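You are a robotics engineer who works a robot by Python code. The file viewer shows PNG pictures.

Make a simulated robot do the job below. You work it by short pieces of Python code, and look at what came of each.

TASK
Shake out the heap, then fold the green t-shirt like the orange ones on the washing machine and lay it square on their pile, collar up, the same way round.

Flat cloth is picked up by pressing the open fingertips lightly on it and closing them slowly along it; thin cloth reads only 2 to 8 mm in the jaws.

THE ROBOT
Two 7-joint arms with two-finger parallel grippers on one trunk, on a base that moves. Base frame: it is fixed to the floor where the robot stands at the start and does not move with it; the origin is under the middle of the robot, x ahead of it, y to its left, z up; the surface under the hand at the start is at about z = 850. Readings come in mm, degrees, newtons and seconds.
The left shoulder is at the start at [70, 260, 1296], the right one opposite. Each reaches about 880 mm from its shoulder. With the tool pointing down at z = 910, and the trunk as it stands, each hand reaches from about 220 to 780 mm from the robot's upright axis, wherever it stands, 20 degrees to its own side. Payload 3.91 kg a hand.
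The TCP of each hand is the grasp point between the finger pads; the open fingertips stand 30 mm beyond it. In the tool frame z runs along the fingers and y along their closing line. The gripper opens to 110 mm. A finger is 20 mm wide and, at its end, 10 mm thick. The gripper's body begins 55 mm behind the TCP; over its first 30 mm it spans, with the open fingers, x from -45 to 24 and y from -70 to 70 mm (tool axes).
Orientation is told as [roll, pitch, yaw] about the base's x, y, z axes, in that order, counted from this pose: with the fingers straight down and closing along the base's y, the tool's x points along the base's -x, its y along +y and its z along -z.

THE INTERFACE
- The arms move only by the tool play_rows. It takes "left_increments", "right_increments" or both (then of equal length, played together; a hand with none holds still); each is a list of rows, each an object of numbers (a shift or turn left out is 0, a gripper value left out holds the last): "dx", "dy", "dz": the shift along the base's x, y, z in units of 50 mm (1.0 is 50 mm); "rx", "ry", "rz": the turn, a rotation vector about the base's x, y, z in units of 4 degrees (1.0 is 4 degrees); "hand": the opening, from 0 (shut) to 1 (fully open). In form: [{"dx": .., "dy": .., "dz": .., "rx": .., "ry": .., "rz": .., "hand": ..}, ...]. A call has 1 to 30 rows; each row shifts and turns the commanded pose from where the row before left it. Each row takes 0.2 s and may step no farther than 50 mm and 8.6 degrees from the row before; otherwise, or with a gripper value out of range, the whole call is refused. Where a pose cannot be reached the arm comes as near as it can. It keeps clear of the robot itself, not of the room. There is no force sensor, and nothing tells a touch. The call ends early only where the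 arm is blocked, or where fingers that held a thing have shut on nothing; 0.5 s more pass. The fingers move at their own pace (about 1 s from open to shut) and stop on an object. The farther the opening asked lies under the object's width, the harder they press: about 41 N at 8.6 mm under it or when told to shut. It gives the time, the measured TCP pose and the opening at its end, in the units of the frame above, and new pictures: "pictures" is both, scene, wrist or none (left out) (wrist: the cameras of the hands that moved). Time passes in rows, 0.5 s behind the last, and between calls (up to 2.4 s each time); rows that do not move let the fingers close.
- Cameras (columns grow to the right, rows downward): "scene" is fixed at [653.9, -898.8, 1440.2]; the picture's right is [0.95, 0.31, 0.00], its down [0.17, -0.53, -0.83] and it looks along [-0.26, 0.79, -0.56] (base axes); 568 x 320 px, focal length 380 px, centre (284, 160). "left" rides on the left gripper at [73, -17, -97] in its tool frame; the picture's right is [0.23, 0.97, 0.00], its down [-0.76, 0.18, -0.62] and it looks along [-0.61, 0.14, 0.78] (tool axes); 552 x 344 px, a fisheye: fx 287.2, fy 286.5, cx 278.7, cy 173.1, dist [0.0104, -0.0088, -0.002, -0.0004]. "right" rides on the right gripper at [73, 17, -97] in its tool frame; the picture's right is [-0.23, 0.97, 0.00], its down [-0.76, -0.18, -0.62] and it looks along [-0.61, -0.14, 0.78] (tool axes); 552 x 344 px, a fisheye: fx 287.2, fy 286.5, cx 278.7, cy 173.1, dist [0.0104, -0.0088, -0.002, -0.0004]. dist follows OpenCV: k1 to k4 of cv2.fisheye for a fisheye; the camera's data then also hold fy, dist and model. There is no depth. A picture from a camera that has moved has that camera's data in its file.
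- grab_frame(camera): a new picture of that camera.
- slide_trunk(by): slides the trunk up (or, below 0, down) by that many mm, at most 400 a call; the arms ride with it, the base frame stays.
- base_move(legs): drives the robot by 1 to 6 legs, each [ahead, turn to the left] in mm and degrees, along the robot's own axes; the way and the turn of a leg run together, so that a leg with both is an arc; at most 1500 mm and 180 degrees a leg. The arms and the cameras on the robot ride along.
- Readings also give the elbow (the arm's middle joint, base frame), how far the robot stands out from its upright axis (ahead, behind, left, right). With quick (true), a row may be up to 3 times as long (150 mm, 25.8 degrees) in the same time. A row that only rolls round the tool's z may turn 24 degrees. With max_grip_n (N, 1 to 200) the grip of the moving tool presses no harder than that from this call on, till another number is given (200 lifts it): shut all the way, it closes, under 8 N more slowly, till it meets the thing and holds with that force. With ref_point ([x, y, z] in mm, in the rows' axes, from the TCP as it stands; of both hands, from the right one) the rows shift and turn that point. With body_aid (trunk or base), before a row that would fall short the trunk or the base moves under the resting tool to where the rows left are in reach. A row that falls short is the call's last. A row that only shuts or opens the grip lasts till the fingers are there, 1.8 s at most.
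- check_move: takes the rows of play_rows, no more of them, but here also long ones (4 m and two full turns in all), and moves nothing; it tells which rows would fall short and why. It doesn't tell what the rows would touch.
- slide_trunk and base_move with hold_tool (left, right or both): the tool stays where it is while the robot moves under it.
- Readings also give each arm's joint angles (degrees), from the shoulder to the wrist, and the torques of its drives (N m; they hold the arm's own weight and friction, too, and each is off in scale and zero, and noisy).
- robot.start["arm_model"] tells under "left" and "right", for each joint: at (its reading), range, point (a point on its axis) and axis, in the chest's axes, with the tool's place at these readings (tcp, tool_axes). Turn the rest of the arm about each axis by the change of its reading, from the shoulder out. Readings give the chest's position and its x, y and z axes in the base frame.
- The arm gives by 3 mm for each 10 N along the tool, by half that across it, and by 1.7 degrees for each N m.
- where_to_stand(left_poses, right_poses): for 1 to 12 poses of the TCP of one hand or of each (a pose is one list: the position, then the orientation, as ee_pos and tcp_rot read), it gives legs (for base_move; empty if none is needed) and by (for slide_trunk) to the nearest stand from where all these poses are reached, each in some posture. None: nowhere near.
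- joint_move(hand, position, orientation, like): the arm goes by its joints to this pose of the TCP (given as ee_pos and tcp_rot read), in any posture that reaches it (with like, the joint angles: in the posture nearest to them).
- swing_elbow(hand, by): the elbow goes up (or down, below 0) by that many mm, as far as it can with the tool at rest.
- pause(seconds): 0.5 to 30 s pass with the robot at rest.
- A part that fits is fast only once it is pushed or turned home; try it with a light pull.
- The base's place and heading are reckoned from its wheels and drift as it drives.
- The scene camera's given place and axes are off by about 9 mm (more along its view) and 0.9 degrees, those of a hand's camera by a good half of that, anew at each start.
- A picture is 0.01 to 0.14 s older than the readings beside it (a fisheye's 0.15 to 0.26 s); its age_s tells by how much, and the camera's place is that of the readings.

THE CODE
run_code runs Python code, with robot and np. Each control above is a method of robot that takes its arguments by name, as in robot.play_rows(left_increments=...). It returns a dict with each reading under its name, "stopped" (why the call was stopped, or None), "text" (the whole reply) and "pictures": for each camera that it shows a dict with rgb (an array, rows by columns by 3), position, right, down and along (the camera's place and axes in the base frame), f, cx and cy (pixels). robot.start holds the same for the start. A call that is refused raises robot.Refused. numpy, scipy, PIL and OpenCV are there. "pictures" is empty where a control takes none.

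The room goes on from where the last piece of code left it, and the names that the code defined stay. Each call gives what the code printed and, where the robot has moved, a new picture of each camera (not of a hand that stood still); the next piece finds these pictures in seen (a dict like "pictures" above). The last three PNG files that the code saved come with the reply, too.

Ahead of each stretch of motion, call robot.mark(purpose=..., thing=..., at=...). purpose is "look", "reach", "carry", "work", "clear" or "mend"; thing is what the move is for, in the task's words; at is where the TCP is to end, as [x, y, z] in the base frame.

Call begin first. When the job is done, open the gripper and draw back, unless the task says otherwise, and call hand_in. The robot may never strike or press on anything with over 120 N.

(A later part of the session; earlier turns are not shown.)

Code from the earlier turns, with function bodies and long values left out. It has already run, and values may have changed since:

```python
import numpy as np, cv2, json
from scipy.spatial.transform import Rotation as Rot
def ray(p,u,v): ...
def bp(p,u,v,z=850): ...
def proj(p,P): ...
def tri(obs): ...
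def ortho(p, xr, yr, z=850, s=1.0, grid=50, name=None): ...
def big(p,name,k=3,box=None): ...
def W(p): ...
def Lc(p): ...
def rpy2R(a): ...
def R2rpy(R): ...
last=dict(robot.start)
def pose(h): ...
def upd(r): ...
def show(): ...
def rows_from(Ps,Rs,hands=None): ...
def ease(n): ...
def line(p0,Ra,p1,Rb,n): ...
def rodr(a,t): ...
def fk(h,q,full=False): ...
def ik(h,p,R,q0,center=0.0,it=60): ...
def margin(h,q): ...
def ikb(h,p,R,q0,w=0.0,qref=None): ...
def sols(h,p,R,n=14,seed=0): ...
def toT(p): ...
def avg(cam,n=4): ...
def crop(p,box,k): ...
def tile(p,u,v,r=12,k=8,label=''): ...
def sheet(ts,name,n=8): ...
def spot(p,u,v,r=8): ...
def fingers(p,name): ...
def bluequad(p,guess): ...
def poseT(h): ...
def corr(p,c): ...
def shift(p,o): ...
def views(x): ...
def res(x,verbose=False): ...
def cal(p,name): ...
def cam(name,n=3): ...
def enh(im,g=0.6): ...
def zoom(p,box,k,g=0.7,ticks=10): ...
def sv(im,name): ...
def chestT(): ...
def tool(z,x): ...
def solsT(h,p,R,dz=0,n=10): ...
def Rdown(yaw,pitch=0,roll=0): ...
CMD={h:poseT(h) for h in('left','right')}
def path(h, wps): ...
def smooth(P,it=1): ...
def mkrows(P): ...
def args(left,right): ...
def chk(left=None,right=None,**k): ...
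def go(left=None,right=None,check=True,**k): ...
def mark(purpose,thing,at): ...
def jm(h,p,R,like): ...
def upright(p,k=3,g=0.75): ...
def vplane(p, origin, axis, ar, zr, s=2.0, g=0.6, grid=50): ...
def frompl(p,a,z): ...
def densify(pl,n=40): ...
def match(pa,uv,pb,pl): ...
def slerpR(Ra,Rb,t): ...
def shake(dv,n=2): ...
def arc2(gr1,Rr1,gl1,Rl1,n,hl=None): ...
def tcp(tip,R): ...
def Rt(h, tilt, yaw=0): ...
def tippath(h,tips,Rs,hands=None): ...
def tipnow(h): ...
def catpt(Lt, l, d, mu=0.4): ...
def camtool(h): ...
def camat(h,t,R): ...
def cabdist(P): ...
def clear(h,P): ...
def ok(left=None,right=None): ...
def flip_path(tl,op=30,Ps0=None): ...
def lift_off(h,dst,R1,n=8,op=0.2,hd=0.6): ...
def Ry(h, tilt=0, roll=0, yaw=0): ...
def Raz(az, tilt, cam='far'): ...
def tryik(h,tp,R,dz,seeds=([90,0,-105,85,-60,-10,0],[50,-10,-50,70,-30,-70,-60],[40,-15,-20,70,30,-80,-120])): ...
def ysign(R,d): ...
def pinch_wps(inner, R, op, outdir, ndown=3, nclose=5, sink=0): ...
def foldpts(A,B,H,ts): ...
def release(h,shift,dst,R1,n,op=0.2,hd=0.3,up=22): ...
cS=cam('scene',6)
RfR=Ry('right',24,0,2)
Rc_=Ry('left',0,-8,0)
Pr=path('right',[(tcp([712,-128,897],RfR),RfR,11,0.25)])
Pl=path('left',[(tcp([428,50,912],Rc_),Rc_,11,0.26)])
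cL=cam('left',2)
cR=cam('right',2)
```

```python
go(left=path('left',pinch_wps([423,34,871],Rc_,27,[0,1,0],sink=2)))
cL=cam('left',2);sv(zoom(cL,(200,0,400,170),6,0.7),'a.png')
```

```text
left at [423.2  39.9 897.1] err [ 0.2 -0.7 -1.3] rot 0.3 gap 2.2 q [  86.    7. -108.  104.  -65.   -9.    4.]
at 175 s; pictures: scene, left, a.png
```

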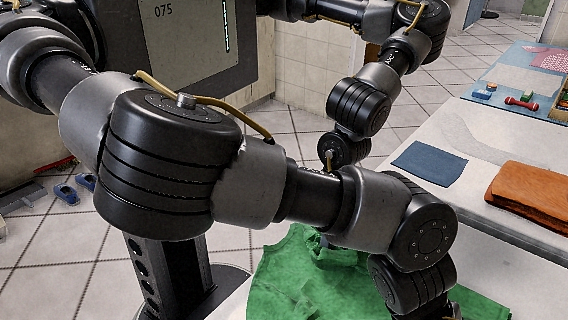

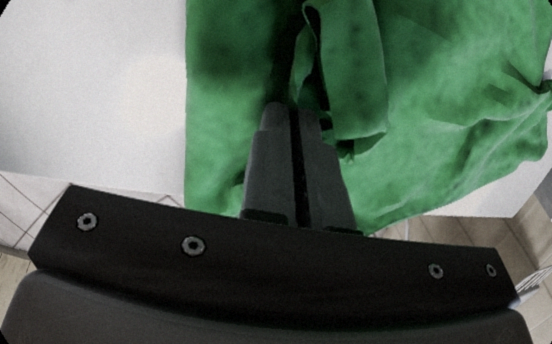

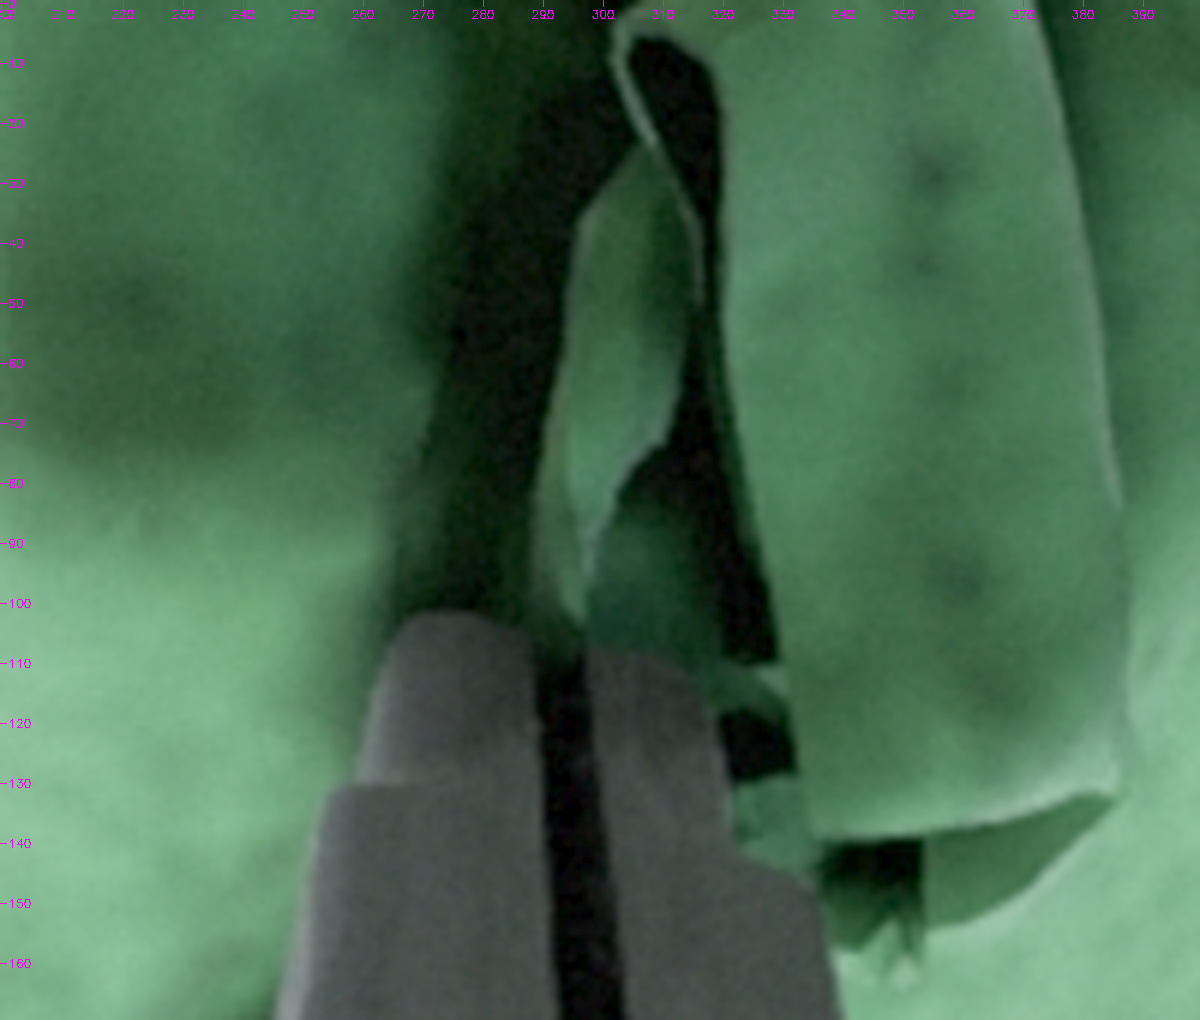

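```python
A=tipnow('left');ts=ease(8)[1:]
F=foldpts(A,np.array([441,-30,872.]),32,ts)
mark('work','the green t-shirt (lay the left cuff flat)',tcp(F[-1],Rc_))
go(left=tippath('left',F,[Ry('left',0,-8+8*t) for t in ts]))
cL=cam('left',2);cS=cam('scene',2);sv(np.hstack([zoom(cL,(130,0,400,200),4,0.7,20),zoom(cS,(270,195,370,295),8,0.7)]),'a.png')
print([bp(cS,*uv,862).round() for uv in[(322,221)]])
```

```text
left at [440.9 -30.6 901.4] err [-0.1 -0.6 -0.6] rot 0.3 gap 2.2 q [  88.  -10. -109.   86.  -71.   -1.    4.]
[array([377.,  90., 862.])]
at 177 s; pictures: scene, left, a.png
```

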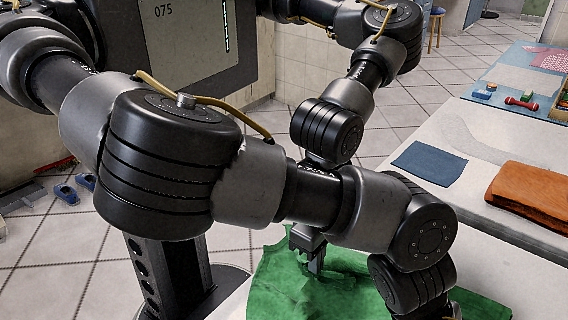

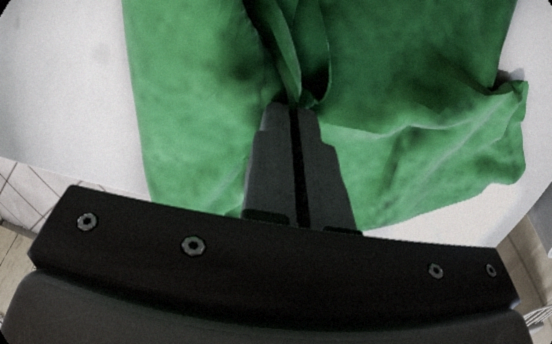

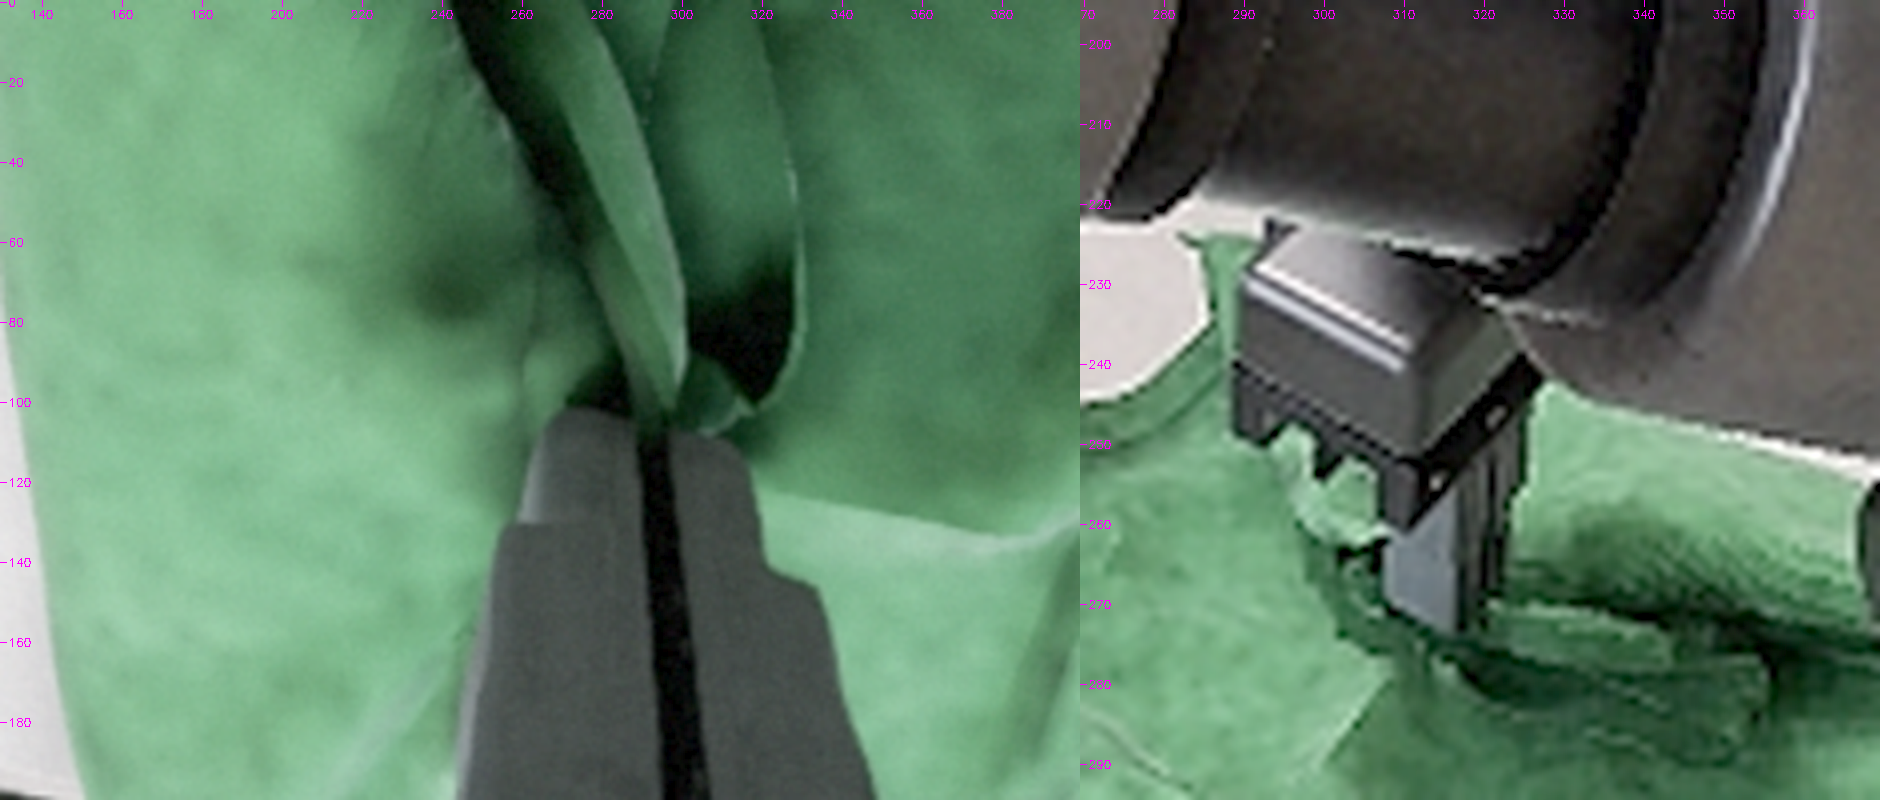

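```python
def gmask(p):
    a=p['rgb'].astype(float);return (a[...,1]>a[...,0]*1.18)&(a[...,1]>a[...,2]*1.1)&(a[...,1]>18)
def edgesY(p,Xs,z=860,yr=(-260,260)):
    m=gmask(p).astype(np.float32);ys=np.arange(yr[0],yr[1],0.5);out=[]
    for Xq in Xs:
        uv=proj(p,np.c_[np.full_like(ys,Xq),ys,np.full_like(ys,z)]).astype(np.float32)
        v=cv2.remap(m,uv[None,:,0],uv[None,:,1],cv2.INTER_LINEAR)[0]>0.5
        out.append((Xq,ys[v].max() if v.any() else None,ys[v].min() if v.any() else None))
    return [(a,None if b is None else float(b),None if c is None else float(c)) for a,b,c in out]
print(edgesY(cL,[380,420,460,490]))
go(left=path('left',[(tcp([445,-54,869],Ry('left',0,0)),None,3)]))
cL=cam('left',2);cS=cam('scene',2);sv(np.hstack([zoom(cL,(100,0,370,200),4,0.7,20),zoom(cS,(270,205,370,305),8,0.7)]),'a.png')
print(edgesY(cL,[380,420,460,490]))
```

```text
[(380, 45.0, -139.0), (420, 48.0, -191.0), (460, 54.0, -208.0), (490, 2.0, -181.5)]
left at [444.8 -54.7 898.7] err [-0.2 -0.7 -0.3] rot 0.2 gap 2.2 q [  87.  -14. -110.   80.  -71.    0.    2.]
[(380, 31.5, -143.5), (420, 35.5, -194.5), (460, 41.5, -213.0), (490, 14.5, -183.5)]
at 179 s; pictures: scene, left, a.png
```

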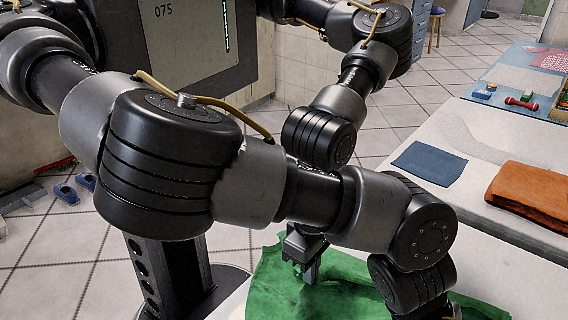

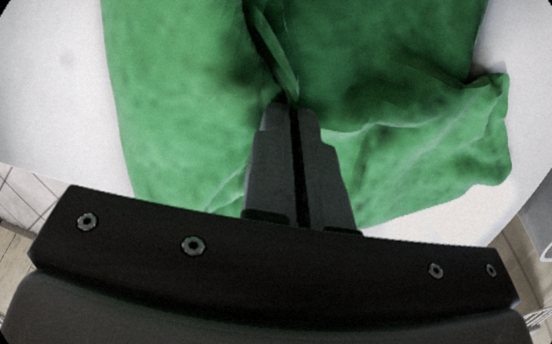

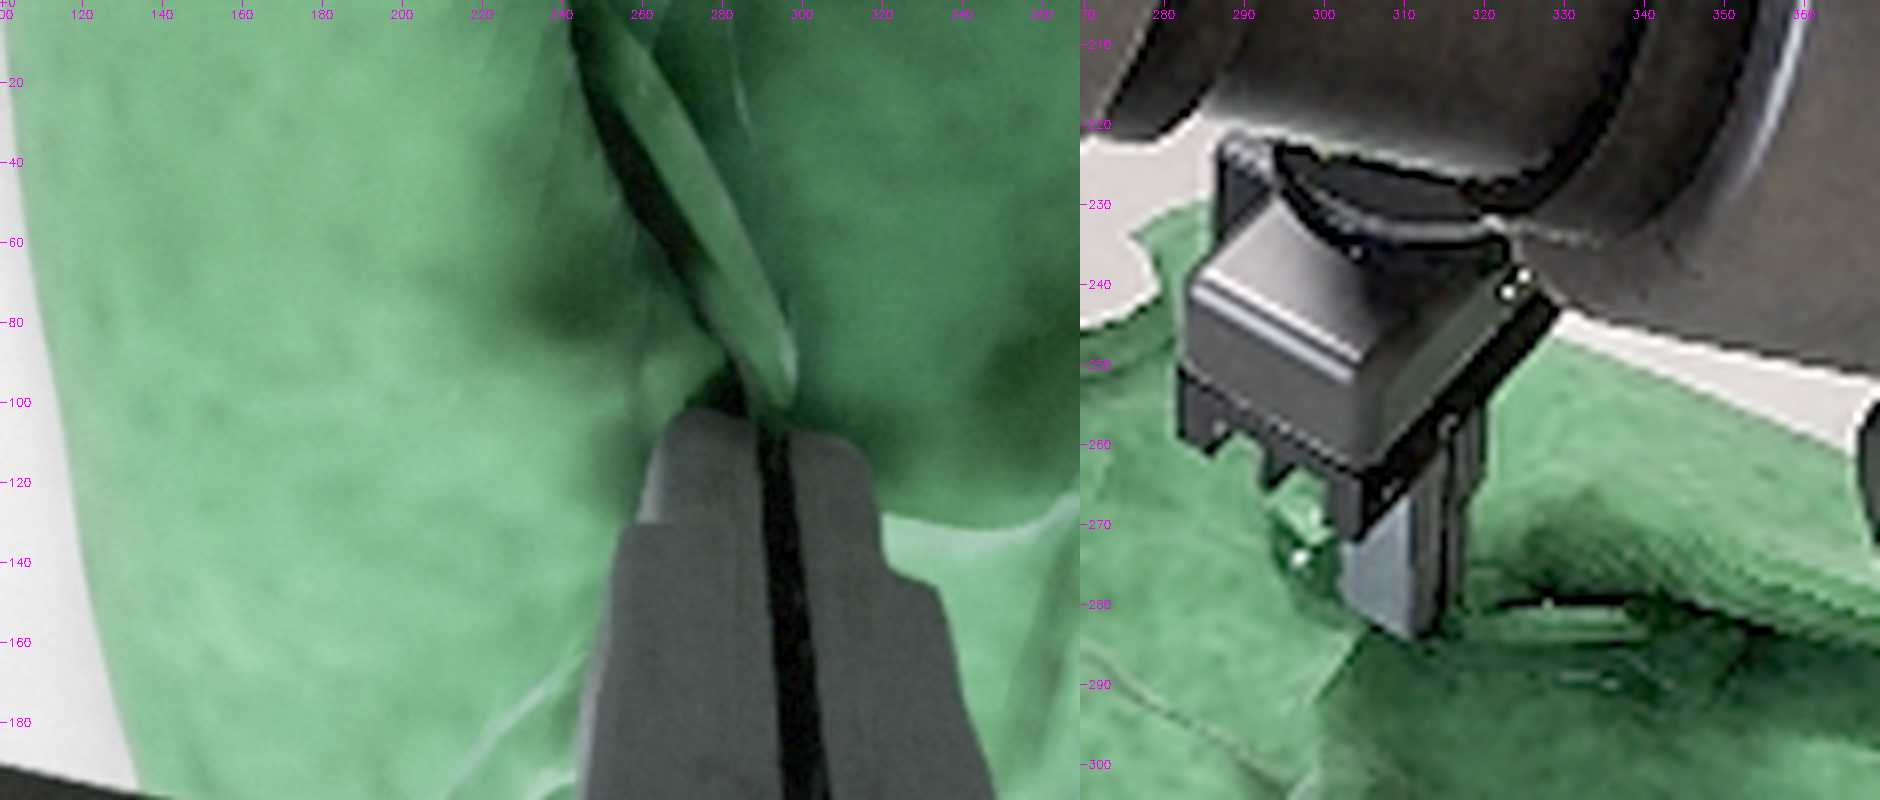

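```python
A=tipnow('left');ts=ease(12)[1:]
F=foldpts(A,np.array([424,138,882.]),55,ts)
mark('mend','the green t-shirt (open the rolled-in left fold again)',tcp(F[-1],Ry('left')))
go(left=tippath('left',F,[Ry('left',0,-10*t) for t in ts]))
cL=cam('left',2);cS=cam('scene',2);sv(np.hstack([zoom(cL,(200,0,500,220),3,0.7,20),zoom(cS,(250,190,400,300),6,0.7)]),'a.png')
sv(ortho(cL,(300,520),(-160,200),z=860,s=4,grid=10),'b.png')
```

```text
left at [423.4 142.9 910.5] err [-0.6 -0.3 -1. ] rot 0.5 gap 2.2 q [  89.   24. -111.  115.  -61.  -10.   -3.]
at 181 s; pictures: scene, left, a.png, b.png
```

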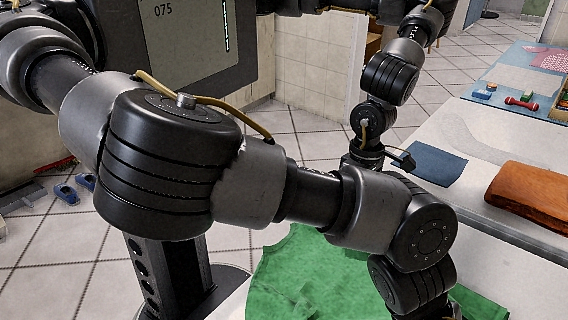

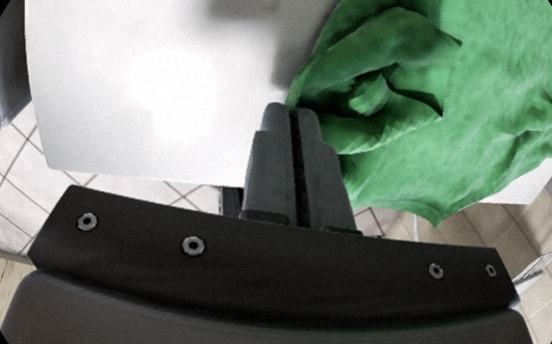

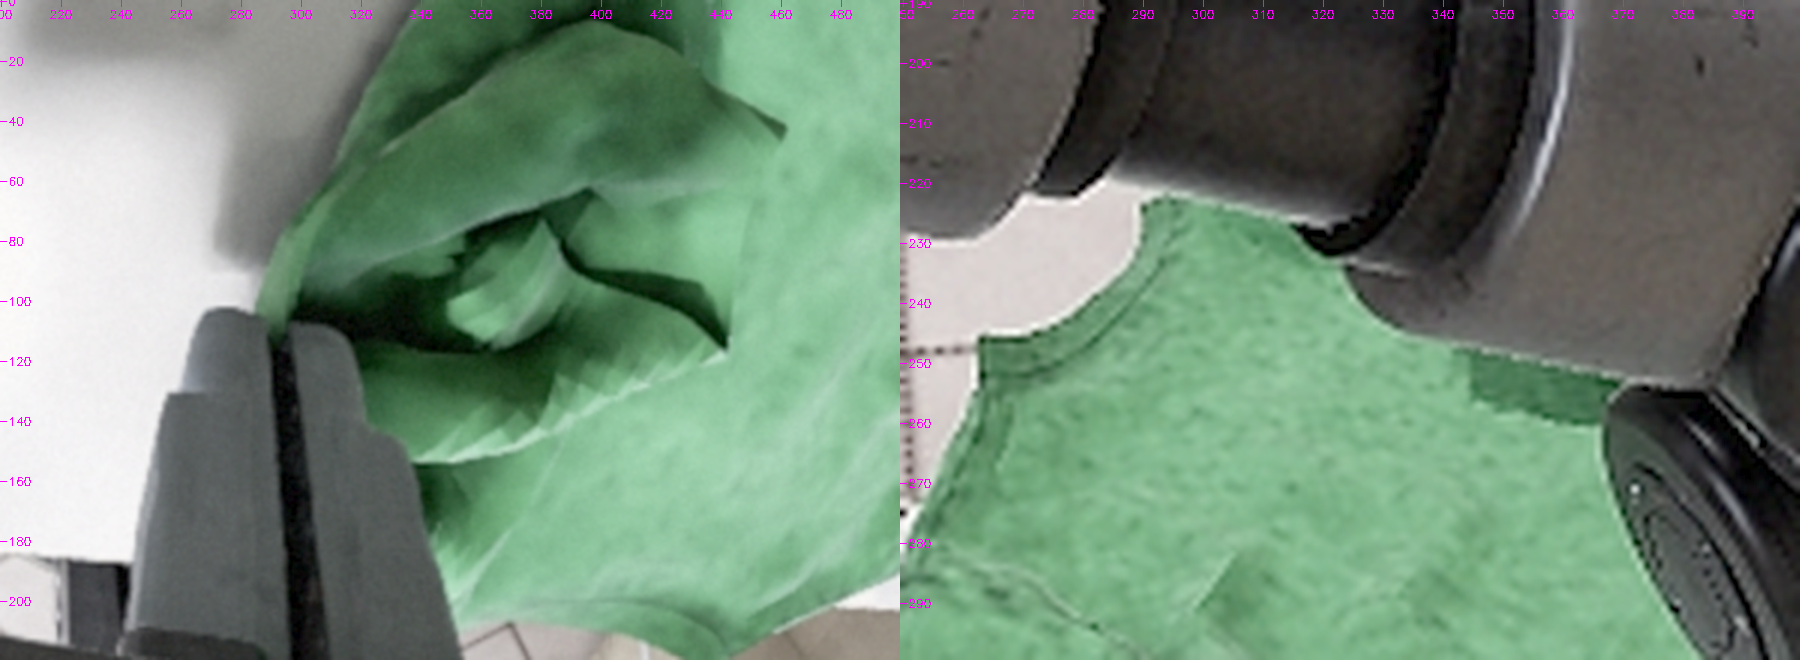

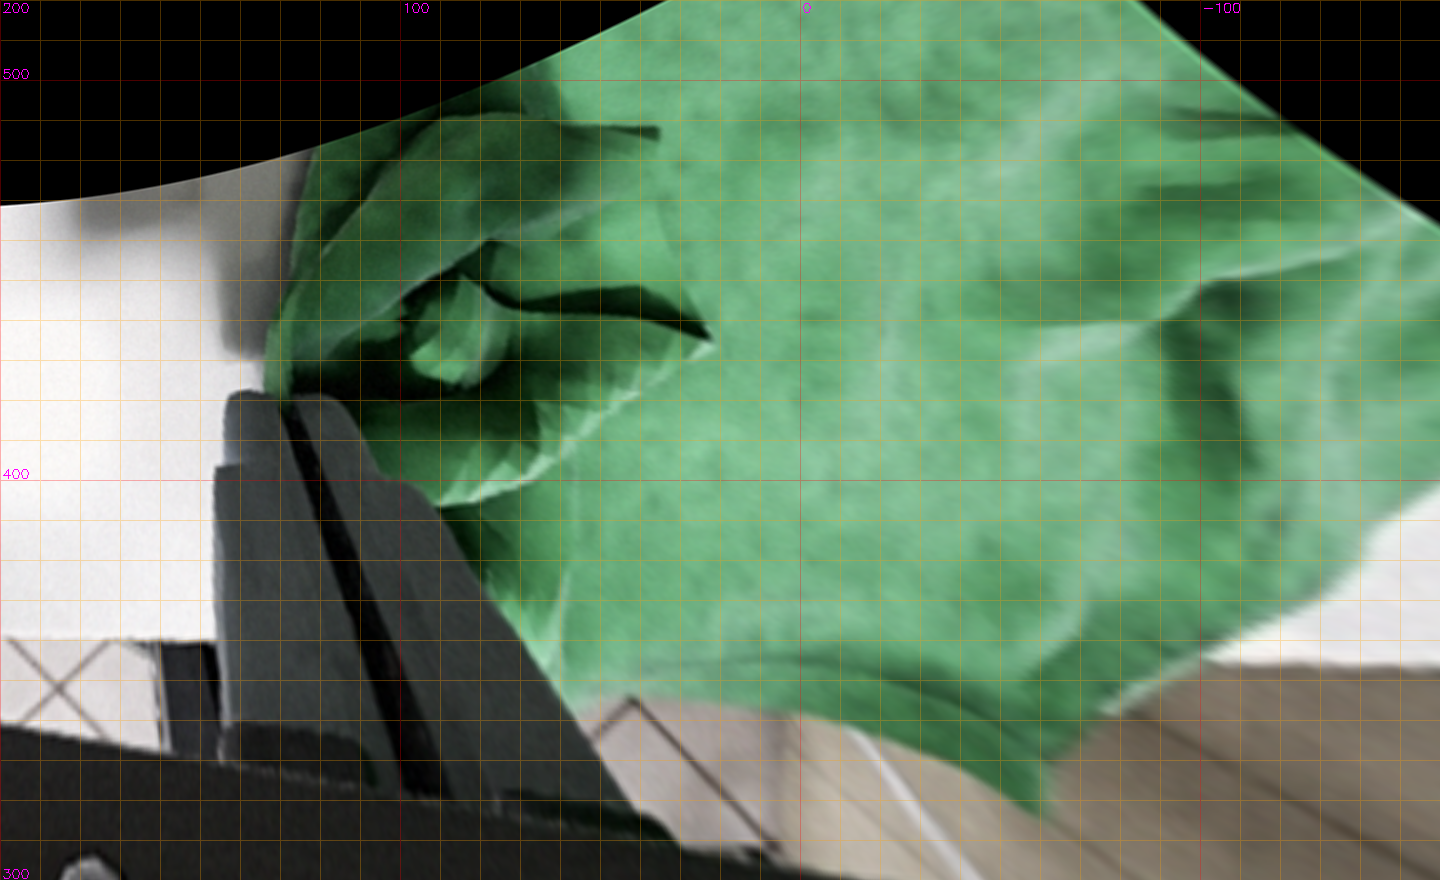

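```python
Rv=Rot.from_euler('x',22,degrees=True).as_matrix()@Rdown(100)
Pr=path('right',[(tcp([430,-70,985],Rv),Rv,12,0.5)])
mark('look','the green t-shirt (twisted left sleeve)',Pr[0][-1])
go(right=Pr)
cL=cam('left',4);cS=cam('scene',4);cR=cam('right',4)
sv(zoom(cS,(290,190,400,275),12,0.65,5),'a.png');sv(zoom(cR,(190,60,350,200),8,0.65,10),'b.png');sv(zoom(cL,(280,0,470,170),7,0.6,10),'c.png')
```

```text
right at [ 428.8  -82.4 1012.5] err [-1.2 -1.1 -0.3] rot 0.3 gap 55.8 q [ 88.  33. -89. 124. -69.  -3.  82.]
at 185 s; pictures: scene, right, a.png, b.png, c.png
```

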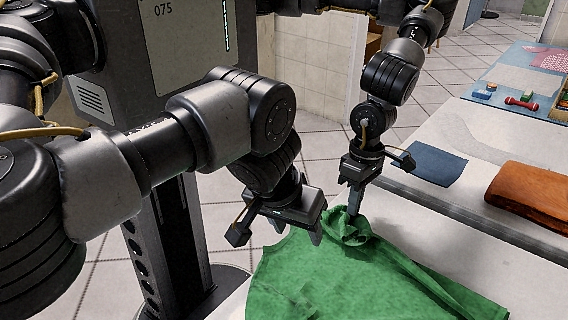

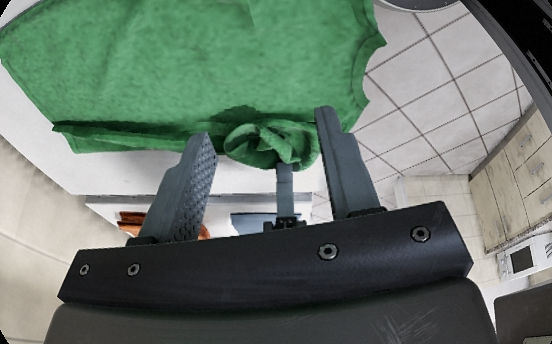

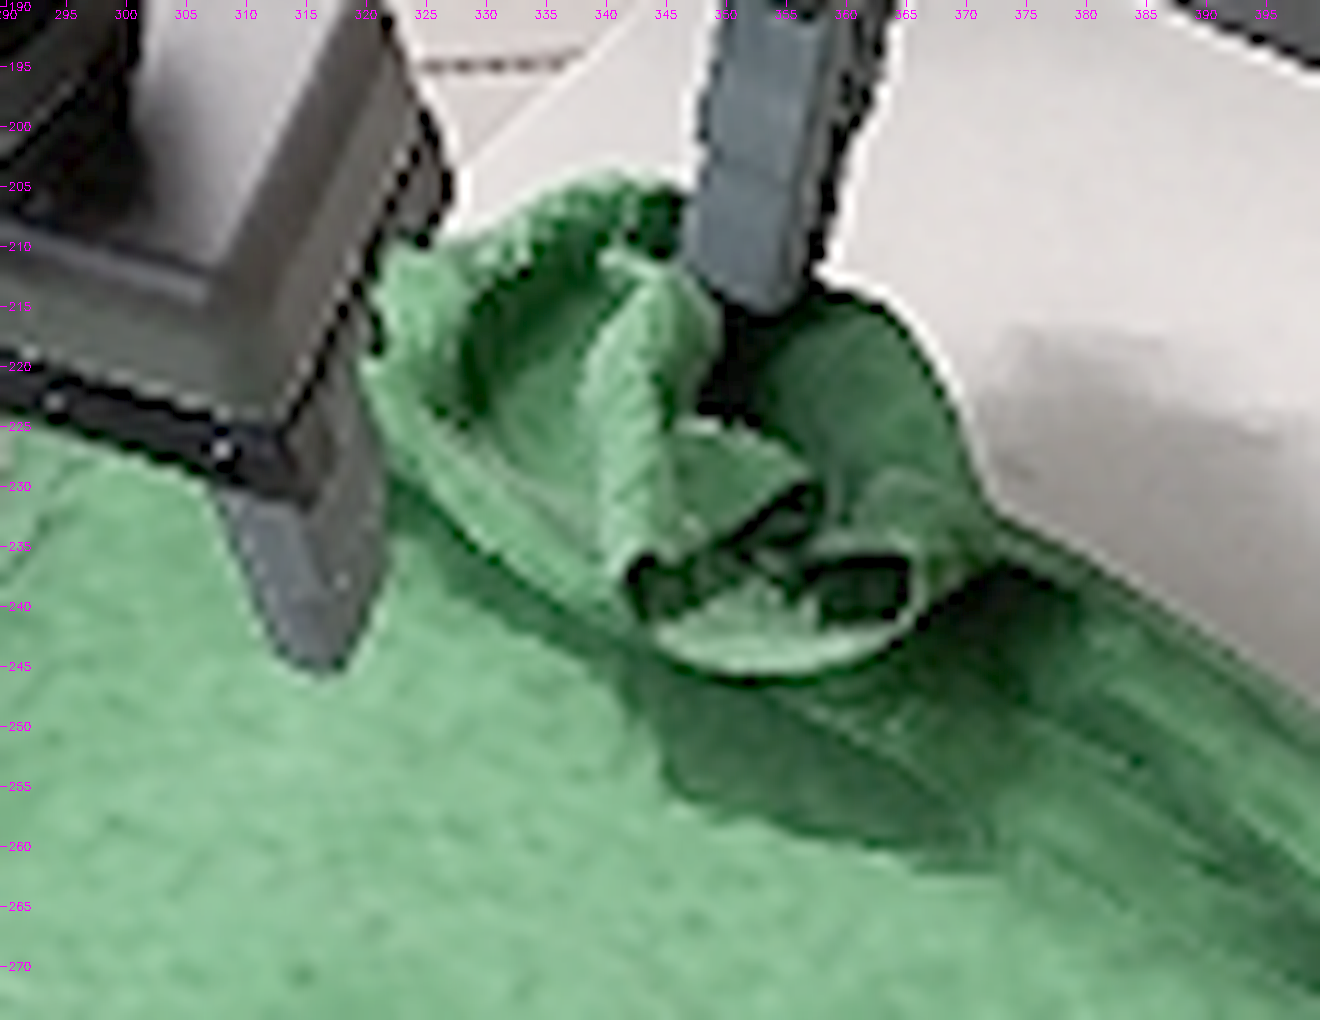

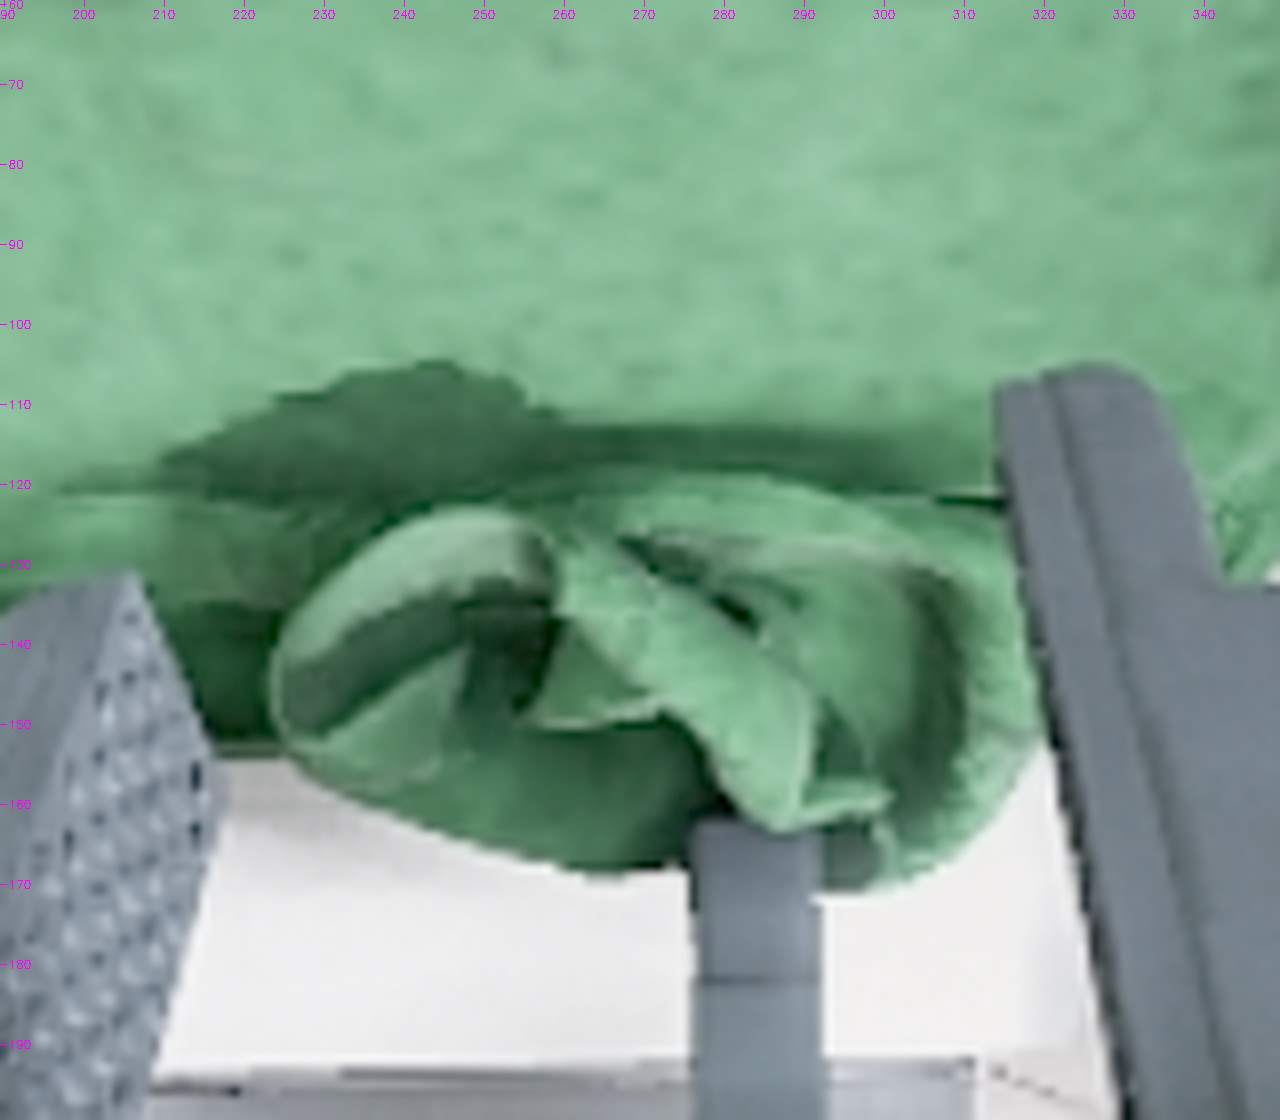

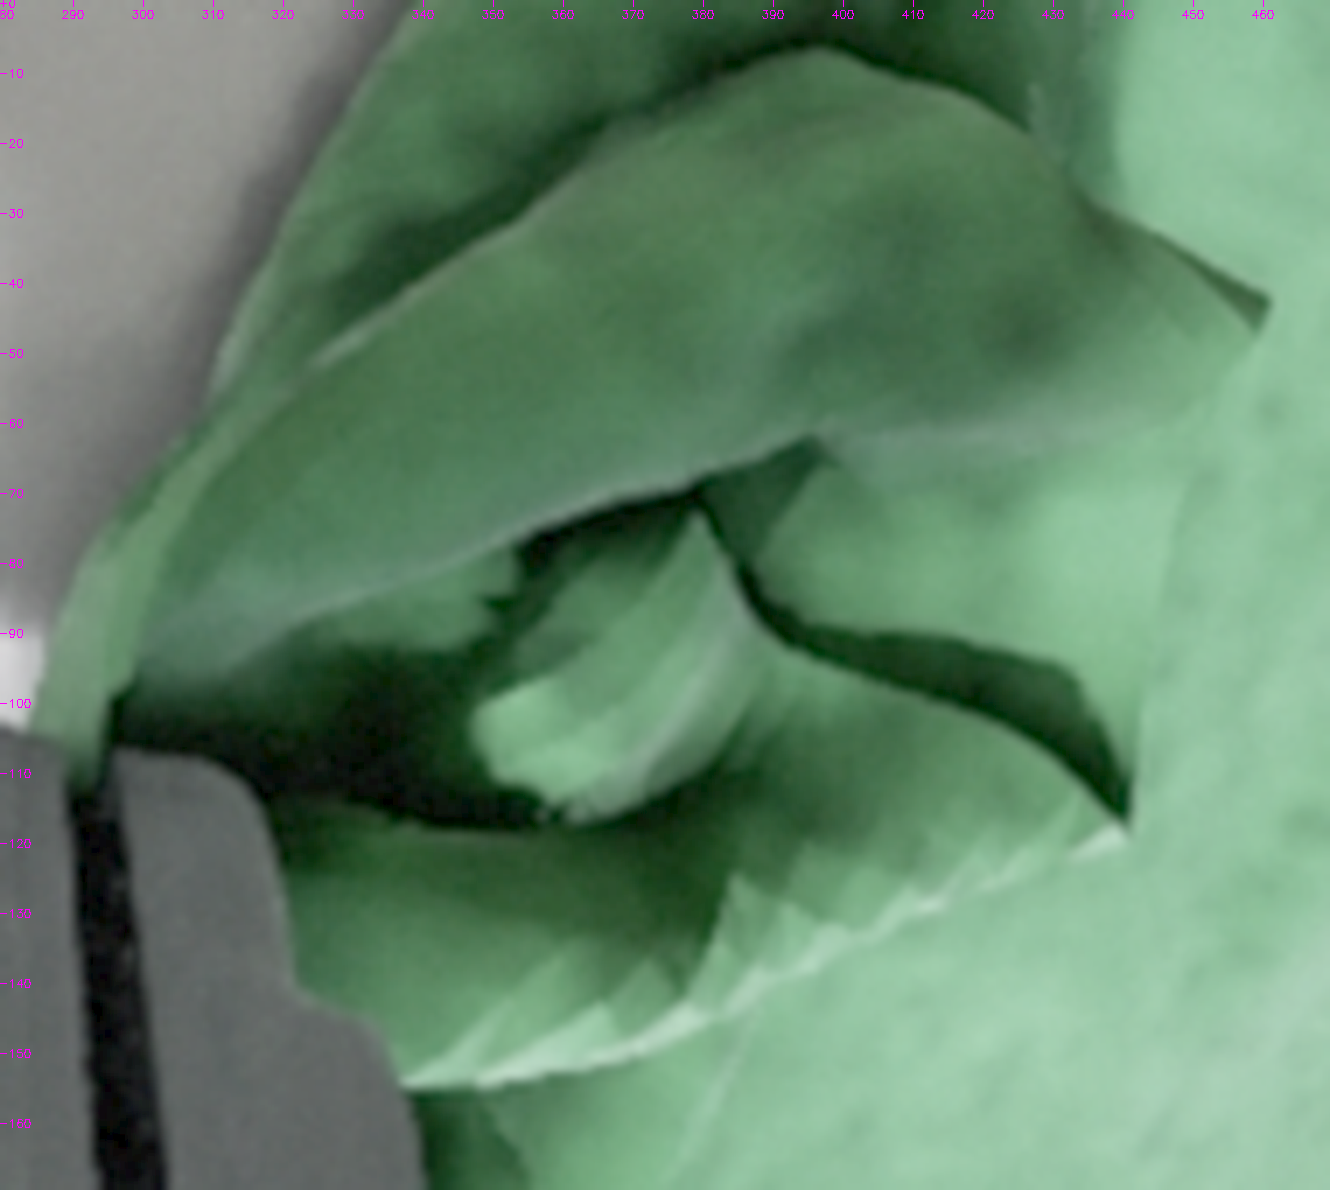

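```python
for n_,o in[('rim near-robot end',[(cR,258.5,131),(cS,342,238),(cL,441,118)]),('rim far end',[(cR,224,147),(cS,366,238)]),('rim mid',[(cR,247,123),(cS,352,246)]),('L far corner',[(cR,224,147),(cL,461,43)]),('mid bump',[(cR,273,148),(cS,345,225),(cL,380,72)]),('bump2',[(cR,288,163),(cS,344,212),(cL,358,112)])]:
    print(n_,tri(o))
rimS=[(342,238),(345,244),(352,246),(361,245),(366,240),(365,236)]
for uv in[(441,118),(444,95),(449,68),(459,48)]: print(uv,match(cL,uv,cS,rimS))
```

```text
rim near-robot end (array([445.7,  51.9, 886.6]), [1.0, 1.3, 2.0])
rim far end (array([487.5,  72.1, 893. ]), [1.3, 1.3])
rim mid (array([462.8,  67.9, 860.9]), [0.7, 0.7])
L far corner (array([487.2,  69.4, 893.3]), [0.3, 0.3])
mid bump (array([440. ,  93.9, 878.3]), [6.5, 9.8, 15.9])
bump2 (array([423.5, 107.8, 893.1]), [7.0, 7.6, 14.4])
(441, 118) (np.float64(0.8082803966433335), array([445.2,  51.8, 886.1]), array([342., 238.]))
(444, 95) (np.float64(0.007577855494645024), array([455. ,  49.2, 878.1]), array([344.7, 243.4]))
(449, 68) (np.float64(0.030396664310684492), array([471. ,  54.2, 877.5]), array([353.1, 245.9]))
(459, 48) (np.float64(0.003623157898525661), array([484.1,  59.6, 883.7]), array([360.8, 245. ]))
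at 185 s; pictures: none, as the robot has not moved
```

```python
Rg=Rot.from_euler('z',18,degrees=True).as_matrix()@Rot.from_euler('x',42,degrees=True).as_matrix()@Rdown(90)
tipA=np.array([442,62,880.])
Pr=smooth(path('right',[(tcp(tipA-Rg[:,2]*45,Rg),Rg,5,0.26),(tcp(tipA,Rg),Rg,3)]))
mark('mend','the green t-shirt (take the left cuff by its corner)',tcp(tipA,Rg))
go(right=Pr)
cL=cam('left',2);cS=cam('scene',2);cR=cam('right',2)
sv(np.hstack([zoom(cR,(190,70,350,220),6,0.65,10),zoom(cL,(330,20,480,170),6,0.6,10)]),'a.png')
```

```text
right at [447.2  42.3 902.2] err [-1.  -0.6 -0.1] rot 0.1 gap 28.8 q [ 69.  21. -91.  95. -49.   5.  52.]
at 187 s; pictures: scene, right, a.png
```

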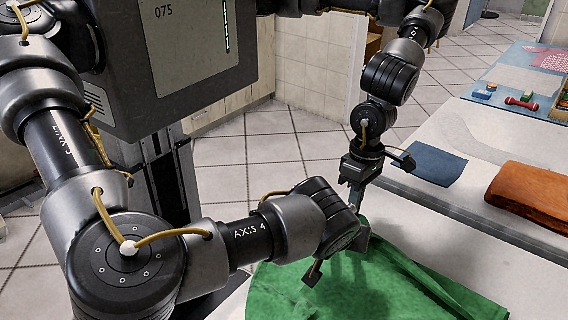

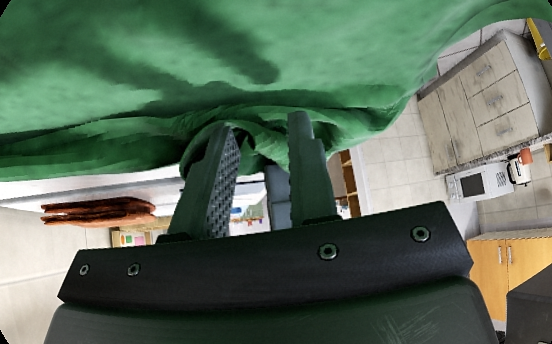

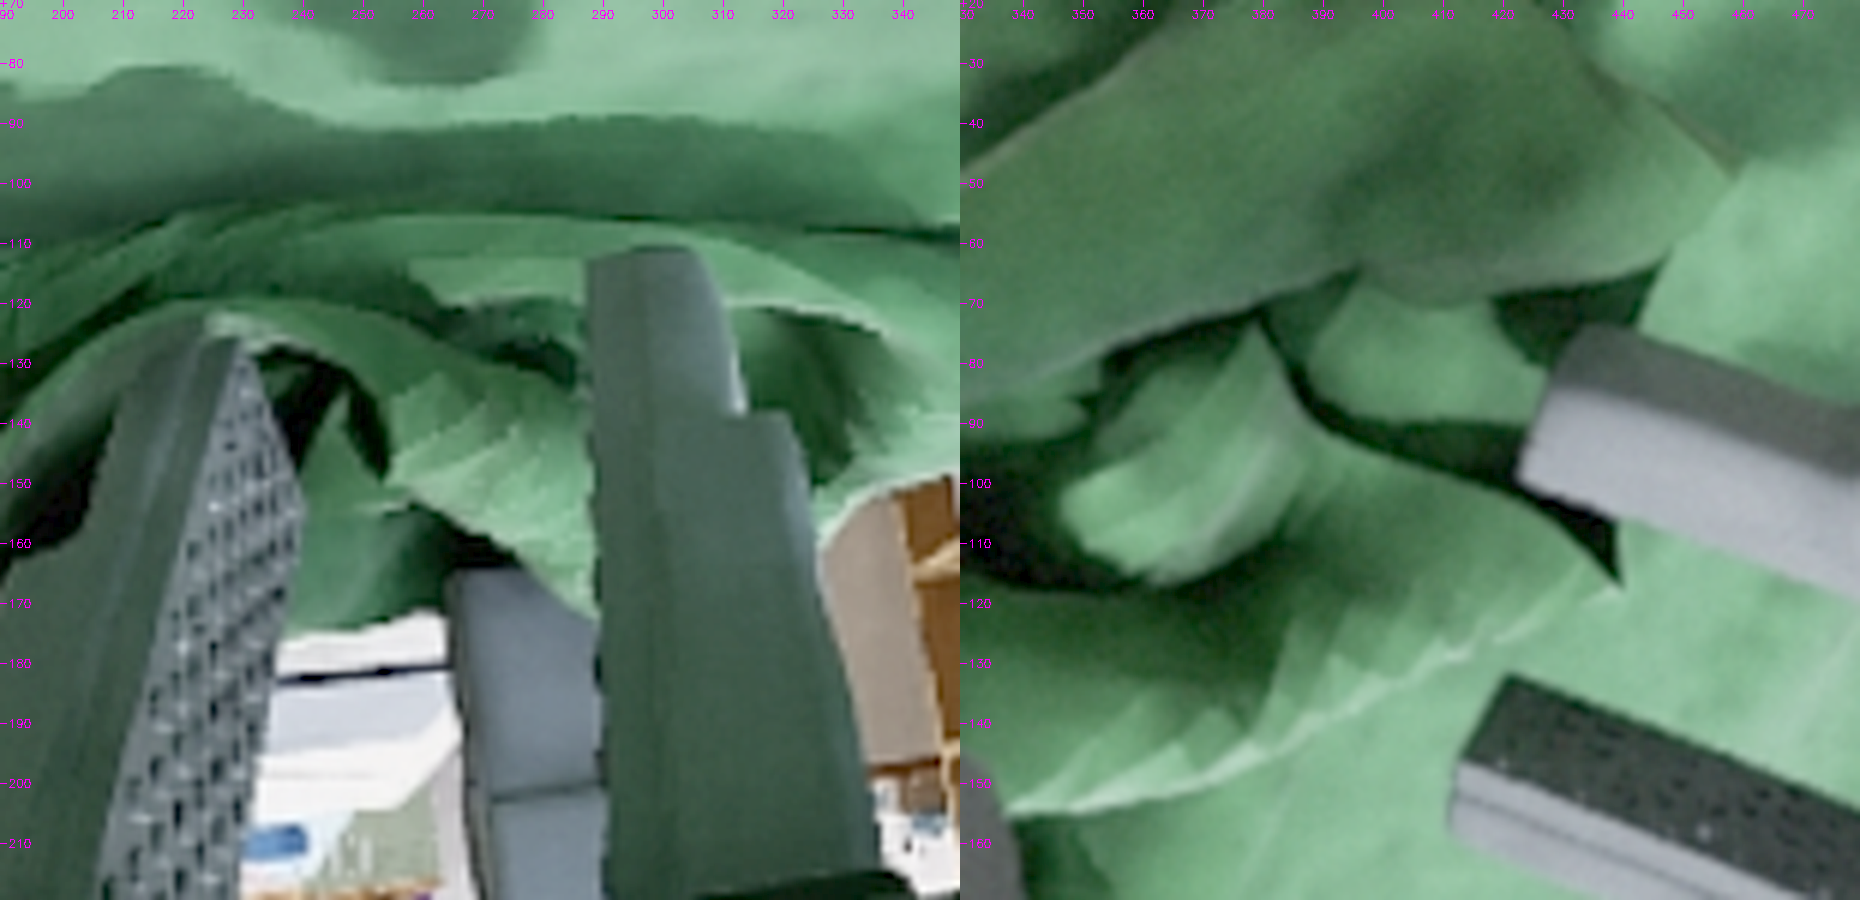

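```python
p,R=CMD['right']
go(right=path('right',[(p+R[:,2]*3+[0,0,1],R,3,0.0),(None,None,1,0.0)]))
assert last['right_finger_gap']>1
A=tipnow('right');Rg2=Rot.from_euler('z',8,degrees=True).as_matrix()@Rot.from_euler('x',38,degrees=True).as_matrix()@Rdown(90)
pL,RLn=CMD['left']
Pl=path('left',[(None,None,1,0.2),(None,None,1),(pL+[0,8,30],RLn,2),(tcp([480,120,985],Ry('left',0,-12)),Ry('left',0,-12),4,0.5)])
Pr=path('right',[(None,None,4),(tcp(A+[0,-20,14],Rg),Rg,1),(tcp([442,-5,892],Rg2),Rg2,3)])
mark('work','the green t-shirt (lay the left sleeve out flat)',Pr[0][-1])
go(left=Pl,right=Pr)
cL=cam('left',2);cS=cam('scene',2);cR=cam('right',2)
print(edgesY(cL,[360,380,420,460,500,540]))
sv(np.hstack([ortho(cL,(310,560),(-80,160),z=862,s=3.6,grid=10),zoom(cR,(170,50,350,200),6,0.65)]),'a.png')
```

```text
right at [446.3  44.  900.8] err [-1.2 -0.8 -0.3] rot 0.1 gap 2.5 q [ 69.  21. -91.  95. -49.   5.  52.]
left at [ 480.1  124.5 1013.5] err [ 0.1 -1.7 -0.8] rot 0.4 gap 55.1 q [  99.   23. -103.  108.  -66.    6.   -5.]
right at [443.5 -24.7 915.9] err [-1.1 -1.4  0.3] rot 0.5 gap 2.5 q [ 69.  32. -89. 108. -50.  -4.  62.]
[(360, 88.0, -243.5), (380, 95.5, -96.5), (420, 99.0, -213.0), (460, 93.5, -208.0), (500, 98.0, -178.0), (540, 50.0, -133.0)]
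at 196 s; pictures: scene, right, left, a.png
```

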